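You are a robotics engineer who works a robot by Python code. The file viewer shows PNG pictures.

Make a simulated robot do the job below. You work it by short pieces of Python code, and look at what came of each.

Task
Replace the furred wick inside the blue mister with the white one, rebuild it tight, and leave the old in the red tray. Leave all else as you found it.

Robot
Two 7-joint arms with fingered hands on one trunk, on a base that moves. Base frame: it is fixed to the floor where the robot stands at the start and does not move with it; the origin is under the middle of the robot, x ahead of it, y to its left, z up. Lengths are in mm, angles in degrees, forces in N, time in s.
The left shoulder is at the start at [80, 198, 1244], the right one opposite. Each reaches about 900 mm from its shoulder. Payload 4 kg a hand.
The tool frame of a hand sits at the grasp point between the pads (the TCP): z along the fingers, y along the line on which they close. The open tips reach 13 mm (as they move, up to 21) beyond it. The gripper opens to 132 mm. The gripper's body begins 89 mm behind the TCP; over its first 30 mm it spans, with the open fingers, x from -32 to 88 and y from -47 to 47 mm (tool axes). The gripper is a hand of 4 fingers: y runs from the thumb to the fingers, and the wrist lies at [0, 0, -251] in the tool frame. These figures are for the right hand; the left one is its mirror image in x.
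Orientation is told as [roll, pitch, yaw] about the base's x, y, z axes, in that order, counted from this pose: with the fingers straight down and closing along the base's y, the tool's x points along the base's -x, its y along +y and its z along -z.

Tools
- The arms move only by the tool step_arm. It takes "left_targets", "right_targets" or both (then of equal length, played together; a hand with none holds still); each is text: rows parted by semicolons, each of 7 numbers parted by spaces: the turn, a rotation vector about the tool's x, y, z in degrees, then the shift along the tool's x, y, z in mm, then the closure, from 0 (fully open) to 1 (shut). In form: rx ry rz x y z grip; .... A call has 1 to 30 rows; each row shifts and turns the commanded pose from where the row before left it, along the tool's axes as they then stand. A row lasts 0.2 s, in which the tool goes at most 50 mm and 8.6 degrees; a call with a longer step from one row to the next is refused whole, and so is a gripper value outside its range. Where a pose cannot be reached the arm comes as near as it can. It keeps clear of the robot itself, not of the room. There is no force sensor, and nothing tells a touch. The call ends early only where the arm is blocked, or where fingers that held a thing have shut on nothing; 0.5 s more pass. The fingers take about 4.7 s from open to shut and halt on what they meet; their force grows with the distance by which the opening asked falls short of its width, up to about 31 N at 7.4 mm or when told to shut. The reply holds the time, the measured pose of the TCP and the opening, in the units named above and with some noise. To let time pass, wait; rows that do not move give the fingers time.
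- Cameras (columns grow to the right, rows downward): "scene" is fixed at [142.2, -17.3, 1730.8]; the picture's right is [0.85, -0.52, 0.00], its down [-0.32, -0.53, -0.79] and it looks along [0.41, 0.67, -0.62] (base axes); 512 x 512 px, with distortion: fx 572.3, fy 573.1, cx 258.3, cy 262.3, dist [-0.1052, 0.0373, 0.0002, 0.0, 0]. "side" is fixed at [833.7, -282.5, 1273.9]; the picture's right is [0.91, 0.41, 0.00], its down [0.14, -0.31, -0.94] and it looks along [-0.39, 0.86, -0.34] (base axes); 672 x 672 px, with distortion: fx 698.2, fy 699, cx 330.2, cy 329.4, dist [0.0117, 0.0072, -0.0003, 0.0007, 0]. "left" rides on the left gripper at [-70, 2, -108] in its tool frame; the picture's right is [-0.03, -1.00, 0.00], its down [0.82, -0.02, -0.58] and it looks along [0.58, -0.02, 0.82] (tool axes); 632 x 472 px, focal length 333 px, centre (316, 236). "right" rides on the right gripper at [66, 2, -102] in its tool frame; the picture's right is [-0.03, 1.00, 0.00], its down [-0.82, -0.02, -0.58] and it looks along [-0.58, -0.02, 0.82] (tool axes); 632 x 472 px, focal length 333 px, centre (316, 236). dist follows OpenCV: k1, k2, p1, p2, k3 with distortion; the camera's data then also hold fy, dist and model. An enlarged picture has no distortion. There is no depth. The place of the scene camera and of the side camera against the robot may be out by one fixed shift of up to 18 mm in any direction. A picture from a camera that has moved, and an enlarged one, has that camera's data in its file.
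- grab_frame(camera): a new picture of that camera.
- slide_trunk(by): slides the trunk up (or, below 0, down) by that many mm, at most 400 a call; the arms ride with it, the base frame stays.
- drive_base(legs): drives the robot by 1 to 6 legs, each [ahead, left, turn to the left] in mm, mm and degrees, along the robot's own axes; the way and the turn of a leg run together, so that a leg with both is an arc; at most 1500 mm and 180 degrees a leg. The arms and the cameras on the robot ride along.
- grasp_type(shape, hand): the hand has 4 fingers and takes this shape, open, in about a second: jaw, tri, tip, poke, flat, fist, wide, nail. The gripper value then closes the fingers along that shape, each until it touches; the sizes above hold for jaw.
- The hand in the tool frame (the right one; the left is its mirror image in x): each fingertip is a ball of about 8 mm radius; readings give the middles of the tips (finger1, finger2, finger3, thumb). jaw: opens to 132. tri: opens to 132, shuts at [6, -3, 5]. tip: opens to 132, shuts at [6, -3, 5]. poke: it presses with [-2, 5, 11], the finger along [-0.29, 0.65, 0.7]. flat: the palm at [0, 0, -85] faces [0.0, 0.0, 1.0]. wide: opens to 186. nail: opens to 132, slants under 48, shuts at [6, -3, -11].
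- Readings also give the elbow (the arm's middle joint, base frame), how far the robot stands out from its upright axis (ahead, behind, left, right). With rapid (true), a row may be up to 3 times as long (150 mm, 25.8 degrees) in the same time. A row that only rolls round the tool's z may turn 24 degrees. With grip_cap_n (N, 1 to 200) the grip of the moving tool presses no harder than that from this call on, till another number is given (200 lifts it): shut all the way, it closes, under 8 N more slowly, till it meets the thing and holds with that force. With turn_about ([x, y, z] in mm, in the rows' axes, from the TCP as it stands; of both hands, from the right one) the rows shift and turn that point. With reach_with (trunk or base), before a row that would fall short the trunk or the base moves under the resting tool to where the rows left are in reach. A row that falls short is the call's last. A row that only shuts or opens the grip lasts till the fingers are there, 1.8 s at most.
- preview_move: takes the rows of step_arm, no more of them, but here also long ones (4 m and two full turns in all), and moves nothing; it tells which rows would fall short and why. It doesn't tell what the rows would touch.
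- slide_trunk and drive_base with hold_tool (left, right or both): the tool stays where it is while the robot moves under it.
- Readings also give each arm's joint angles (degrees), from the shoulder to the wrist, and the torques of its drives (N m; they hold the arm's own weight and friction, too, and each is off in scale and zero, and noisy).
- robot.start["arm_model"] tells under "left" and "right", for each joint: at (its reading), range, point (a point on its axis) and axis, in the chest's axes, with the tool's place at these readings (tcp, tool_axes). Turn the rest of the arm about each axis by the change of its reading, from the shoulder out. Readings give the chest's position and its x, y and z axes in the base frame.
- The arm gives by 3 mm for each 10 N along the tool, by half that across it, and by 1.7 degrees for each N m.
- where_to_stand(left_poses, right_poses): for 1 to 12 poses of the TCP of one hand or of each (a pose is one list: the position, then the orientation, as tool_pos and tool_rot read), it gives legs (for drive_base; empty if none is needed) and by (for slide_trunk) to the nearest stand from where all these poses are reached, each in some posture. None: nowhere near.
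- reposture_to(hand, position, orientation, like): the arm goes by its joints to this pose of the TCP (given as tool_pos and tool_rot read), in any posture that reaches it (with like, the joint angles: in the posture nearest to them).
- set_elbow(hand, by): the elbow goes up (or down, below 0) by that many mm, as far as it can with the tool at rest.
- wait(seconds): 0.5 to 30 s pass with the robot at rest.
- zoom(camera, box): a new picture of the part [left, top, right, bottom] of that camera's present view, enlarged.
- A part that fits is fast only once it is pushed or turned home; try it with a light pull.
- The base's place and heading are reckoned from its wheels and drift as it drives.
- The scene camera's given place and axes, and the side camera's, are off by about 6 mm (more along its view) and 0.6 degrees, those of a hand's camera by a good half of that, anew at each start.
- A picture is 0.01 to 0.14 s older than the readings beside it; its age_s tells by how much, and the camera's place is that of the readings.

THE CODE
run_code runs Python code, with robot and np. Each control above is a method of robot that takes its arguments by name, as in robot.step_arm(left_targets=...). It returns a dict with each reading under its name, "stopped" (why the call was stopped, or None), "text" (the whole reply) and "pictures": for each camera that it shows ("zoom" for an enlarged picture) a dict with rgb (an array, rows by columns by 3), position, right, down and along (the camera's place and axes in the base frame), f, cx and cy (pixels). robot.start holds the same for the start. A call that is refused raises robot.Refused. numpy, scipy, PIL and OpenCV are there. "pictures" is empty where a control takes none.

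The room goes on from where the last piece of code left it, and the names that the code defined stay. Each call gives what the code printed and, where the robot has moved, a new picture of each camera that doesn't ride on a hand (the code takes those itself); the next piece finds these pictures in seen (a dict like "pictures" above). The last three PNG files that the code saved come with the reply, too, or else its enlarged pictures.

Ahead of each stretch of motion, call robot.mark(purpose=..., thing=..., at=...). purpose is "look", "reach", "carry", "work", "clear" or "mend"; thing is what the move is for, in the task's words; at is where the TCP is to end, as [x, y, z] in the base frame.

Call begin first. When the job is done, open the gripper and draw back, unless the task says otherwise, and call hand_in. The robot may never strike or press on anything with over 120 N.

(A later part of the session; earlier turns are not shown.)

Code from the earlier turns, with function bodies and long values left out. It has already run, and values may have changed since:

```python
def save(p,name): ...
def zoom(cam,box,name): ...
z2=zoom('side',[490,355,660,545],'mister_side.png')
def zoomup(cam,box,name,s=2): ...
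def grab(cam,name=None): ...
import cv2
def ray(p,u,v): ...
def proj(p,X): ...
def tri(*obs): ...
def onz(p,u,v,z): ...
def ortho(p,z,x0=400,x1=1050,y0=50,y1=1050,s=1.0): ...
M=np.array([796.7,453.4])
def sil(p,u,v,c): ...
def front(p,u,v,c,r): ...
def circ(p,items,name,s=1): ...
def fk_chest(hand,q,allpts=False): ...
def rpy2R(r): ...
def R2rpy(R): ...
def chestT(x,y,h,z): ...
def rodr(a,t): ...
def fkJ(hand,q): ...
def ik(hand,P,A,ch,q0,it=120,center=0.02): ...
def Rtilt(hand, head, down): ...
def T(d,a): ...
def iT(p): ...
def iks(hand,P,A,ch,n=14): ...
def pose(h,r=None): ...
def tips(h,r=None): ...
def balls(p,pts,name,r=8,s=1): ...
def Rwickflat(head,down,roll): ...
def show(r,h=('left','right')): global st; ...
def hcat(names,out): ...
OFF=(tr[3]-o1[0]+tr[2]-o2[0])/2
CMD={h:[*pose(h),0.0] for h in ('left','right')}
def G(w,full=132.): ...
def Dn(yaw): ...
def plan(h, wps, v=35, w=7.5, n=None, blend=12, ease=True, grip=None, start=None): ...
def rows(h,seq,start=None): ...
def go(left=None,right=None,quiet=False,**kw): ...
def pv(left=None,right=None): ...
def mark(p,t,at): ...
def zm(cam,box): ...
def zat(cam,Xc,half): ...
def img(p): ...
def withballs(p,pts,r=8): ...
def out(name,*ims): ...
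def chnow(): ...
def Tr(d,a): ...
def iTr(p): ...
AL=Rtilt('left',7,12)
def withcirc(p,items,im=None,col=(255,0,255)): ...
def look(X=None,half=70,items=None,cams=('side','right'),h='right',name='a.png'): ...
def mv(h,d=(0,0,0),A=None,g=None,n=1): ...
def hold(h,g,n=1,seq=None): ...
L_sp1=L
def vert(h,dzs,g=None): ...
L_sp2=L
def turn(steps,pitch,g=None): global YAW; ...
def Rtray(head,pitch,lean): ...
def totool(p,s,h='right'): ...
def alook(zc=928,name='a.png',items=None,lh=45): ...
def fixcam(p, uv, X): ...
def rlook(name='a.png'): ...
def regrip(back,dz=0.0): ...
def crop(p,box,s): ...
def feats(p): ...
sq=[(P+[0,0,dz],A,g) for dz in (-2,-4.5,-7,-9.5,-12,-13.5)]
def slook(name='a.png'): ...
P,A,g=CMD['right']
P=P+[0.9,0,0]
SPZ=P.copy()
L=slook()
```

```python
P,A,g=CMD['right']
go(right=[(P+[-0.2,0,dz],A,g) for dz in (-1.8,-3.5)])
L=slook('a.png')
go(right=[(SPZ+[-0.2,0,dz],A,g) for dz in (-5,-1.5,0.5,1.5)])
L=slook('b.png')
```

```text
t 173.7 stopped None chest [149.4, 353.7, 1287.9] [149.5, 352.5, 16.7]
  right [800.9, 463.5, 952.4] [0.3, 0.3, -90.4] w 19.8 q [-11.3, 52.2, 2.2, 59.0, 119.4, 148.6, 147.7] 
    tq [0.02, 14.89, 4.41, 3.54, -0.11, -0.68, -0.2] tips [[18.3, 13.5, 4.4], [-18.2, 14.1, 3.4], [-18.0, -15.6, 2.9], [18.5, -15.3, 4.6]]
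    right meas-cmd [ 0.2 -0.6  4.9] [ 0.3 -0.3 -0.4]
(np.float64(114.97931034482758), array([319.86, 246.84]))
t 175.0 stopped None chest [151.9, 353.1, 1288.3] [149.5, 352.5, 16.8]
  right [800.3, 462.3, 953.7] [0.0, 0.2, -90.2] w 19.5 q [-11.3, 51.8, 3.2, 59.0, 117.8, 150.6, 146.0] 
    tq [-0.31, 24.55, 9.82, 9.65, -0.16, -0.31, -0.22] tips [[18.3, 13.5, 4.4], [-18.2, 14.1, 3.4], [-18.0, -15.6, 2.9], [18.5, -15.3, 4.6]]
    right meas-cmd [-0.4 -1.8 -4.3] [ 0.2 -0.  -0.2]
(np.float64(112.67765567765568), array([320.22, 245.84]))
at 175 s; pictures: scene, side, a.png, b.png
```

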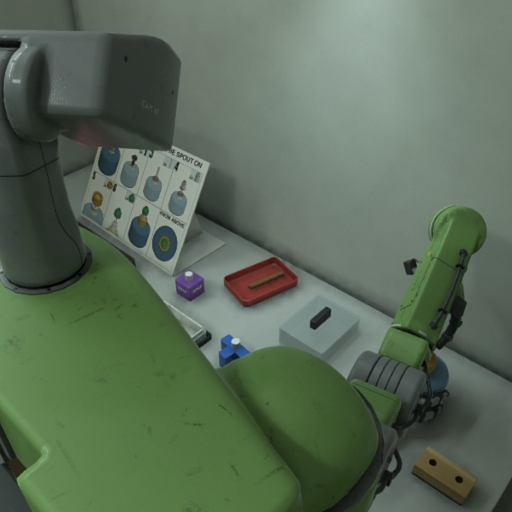

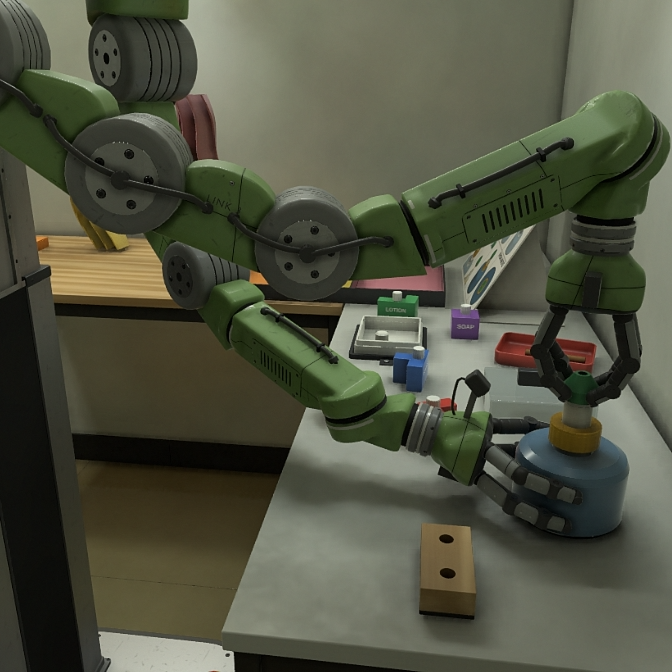

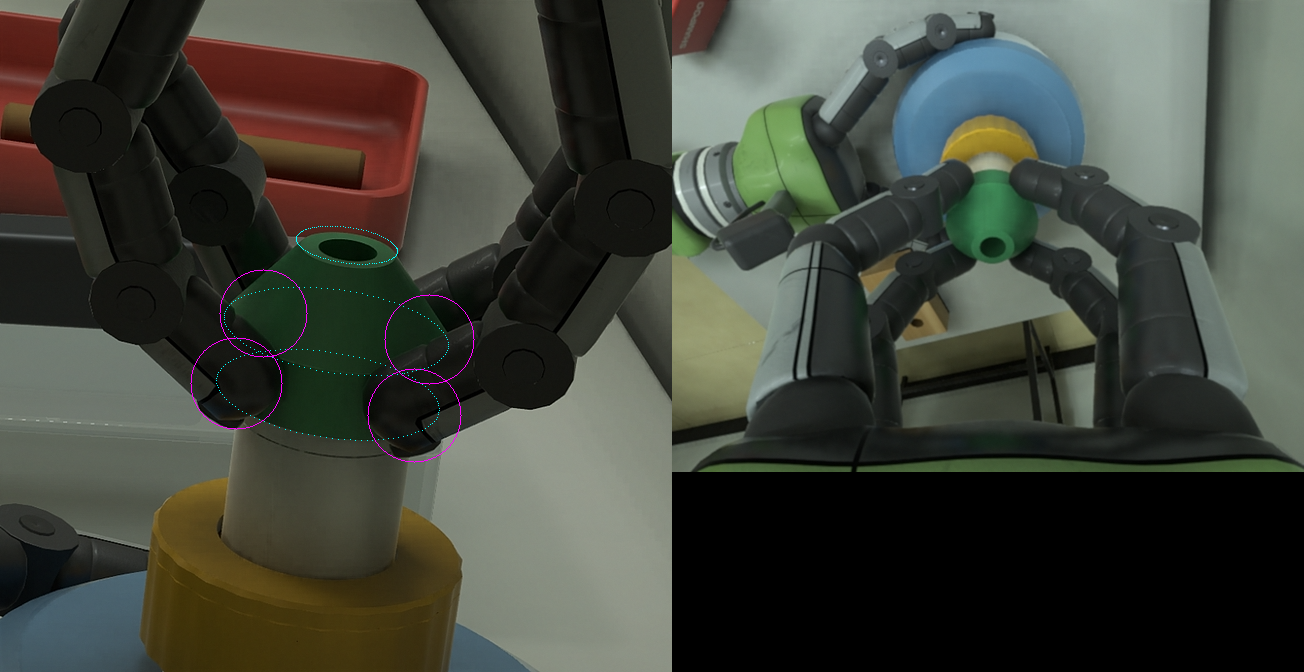

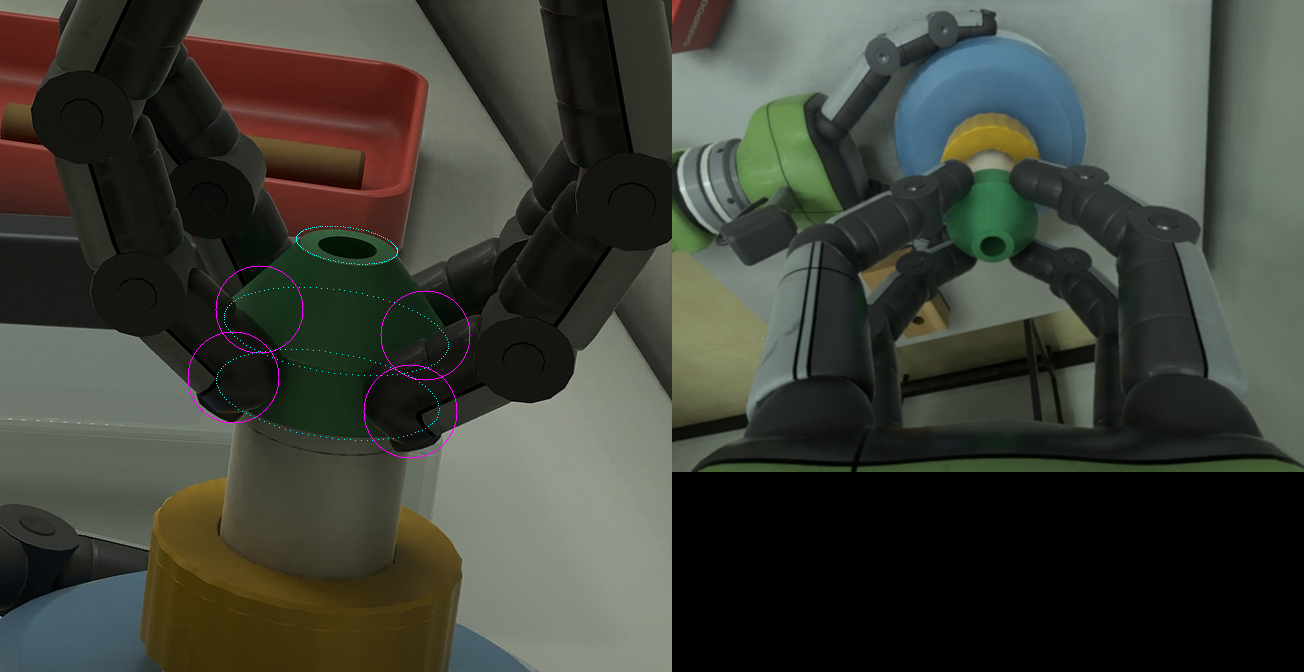

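```python
P,A,g=CMD['right']; P=SPZ+[-0.5,0.2,-2]
sr=[(P,A,1.0),(P,A,G(42))]
sr+=plan('right',[(P+[0,0,48],None),([775,395,1020],None),([745,320,1020],None)],v=22,blend=8,grip=0.0,start=sr[-1])
PLc=CMD['left'][0]
sl=hold('left',1.0,1)+hold('left',0.0,1)+plan('left',[(PLc-AL[:,2]*25+[0,0,6],None),(PLc-AL[:,2]*70+[0,0,35],None),(PLc-AL[:,2]*150+[0,0,75],None)],v=20,grip=0.0)
r=pv(left=sl,right=sr)
if 'every row is in reach' in r['text']:
    n=max(len(sl),len(sr))+1; sl+=[sl[-1]]*(n-len(sl)); sr+=[sr[-1]]*(n-len(sr))
    mark('clear','blue mister',sr[-1][0]); go(left=sl,right=sr)
    f1=zm('side',[490,355,660,545]); out('a.png',z2,f1)
    out('b.png',zm('scene',[215,240,305,330]),grab('left'))
```

```text
13 rows: every row is in reach
left fingertips at the last pose, as now bent (base frame): [[651.0, 510.0, 963.0], [644.0, 509.0, 928.0], [659.0, 383.0, 928.0], [666.0, 384.0, 963.0]]
right fingertips at the last pose, as now bent (base frame): [[757.0, 337.0, 1014.0], [757.0, 301.0, 1014.0], [728.0, 300.0, 1014.0], [728.0, 337.0, 1014.0]]
t 179.0 stopped None chest [150.3, 354.4, 1292.2] [149.5, 352.5, 16.8]
  left [650.4, 445.8, 947.1] [-0.4, -78.0, 7.4] w 131.5 q [-49.0, -50.1, 76.1, 61.5, 93.5, 46.5, -22.5] 
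    tq [-0.56, 4.1, 11.0, 6.43, -0.75, -0.29, 0.09] tips [[-17.1, 74.1, 6.9], [17.6, 74.3, 4.9], [18.5, -73.1, 5.9], [-17.9, -74.6, 5.9]]
  right [743.2, 318.2, 1018.1] [-0.1, 0.1, -90.1] w 131.6 q [0.9, 7.9, 80.7, 29.6, 105.8, 164.0, 121.6] 
    tq [-0.66, 16.92, 8.87, 8.19, -0.13, 0.0, -0.15] tips [[17.5, 73.8, 5.7], [-18.5, 75.0, 5.5], [-18.0, -73.1, 5.3], [17.9, -74.2, 5.9]]
    left meas-cmd [1.32 0.51 0.37] [-0.08 -0.01  0.01]
    right meas-cmd [-1.8 -1.8 -1.9] [ 0.1  0.1 -0.1]
at 179 s; pictures: scene, side, a.png, b.png
```

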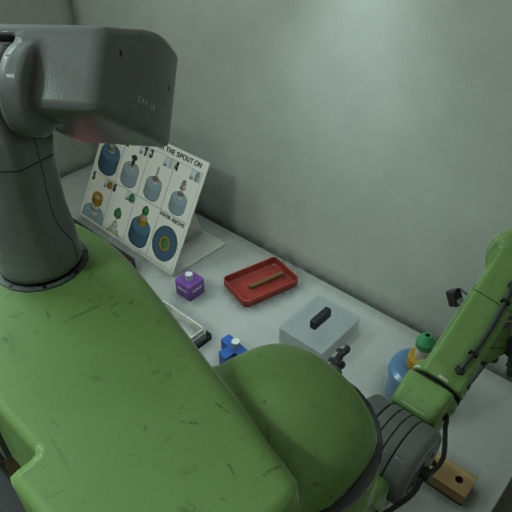

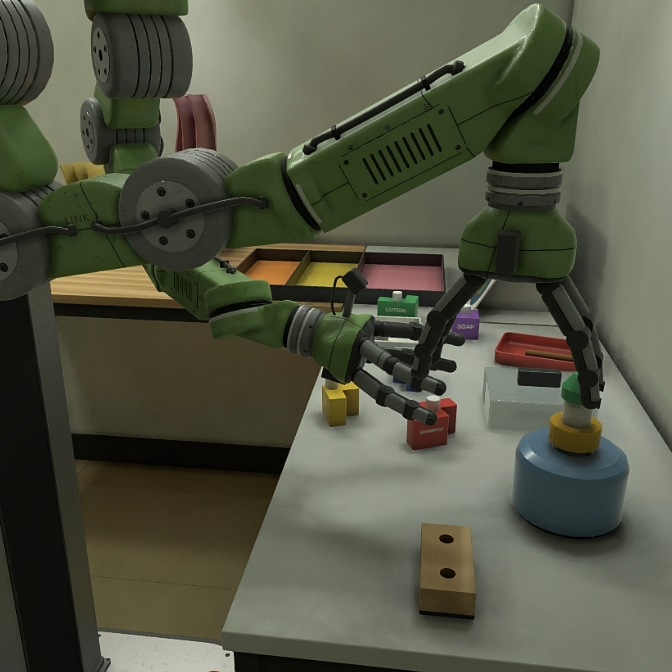

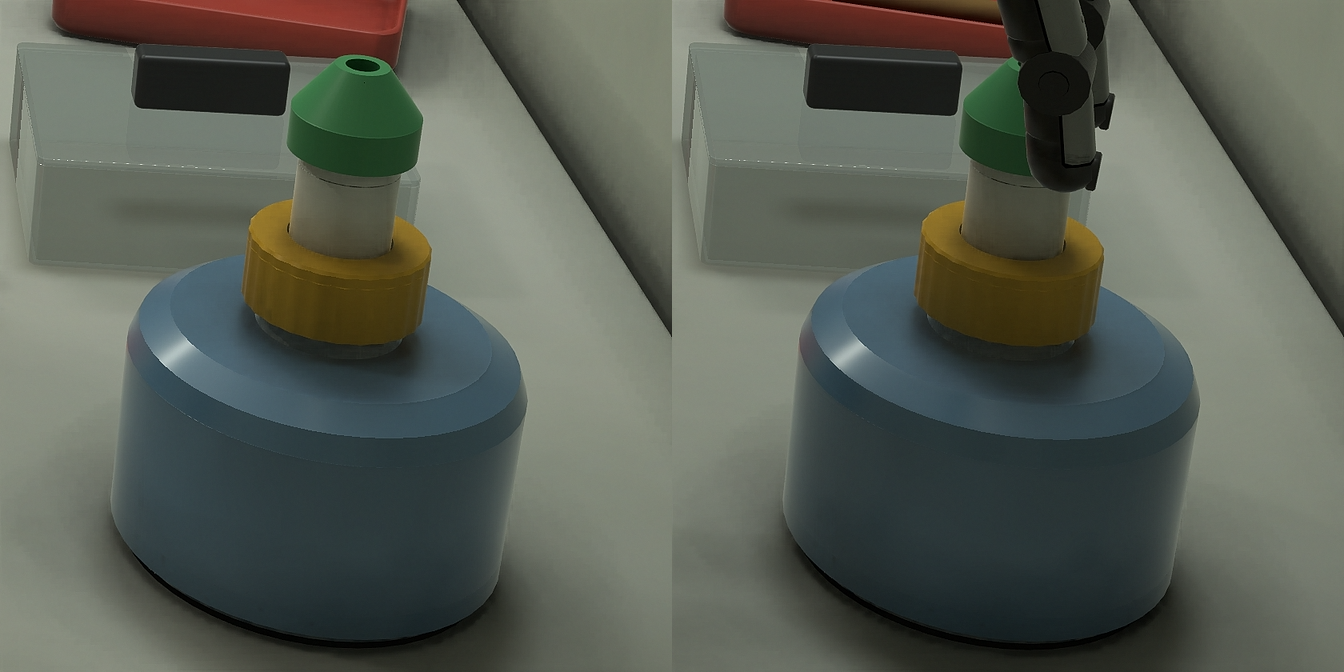

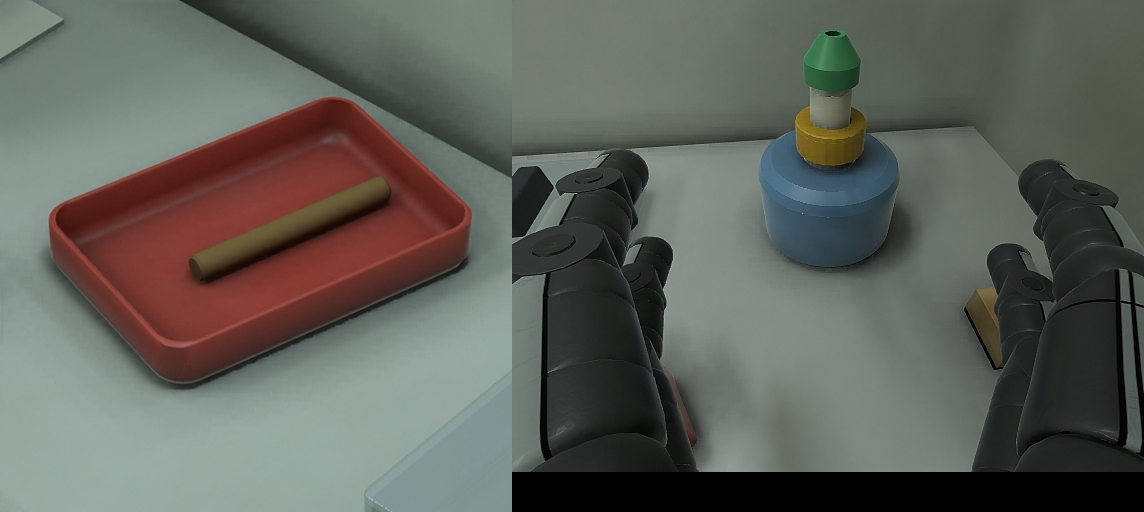

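Request:
hand_in()

```text
Handed in.
```

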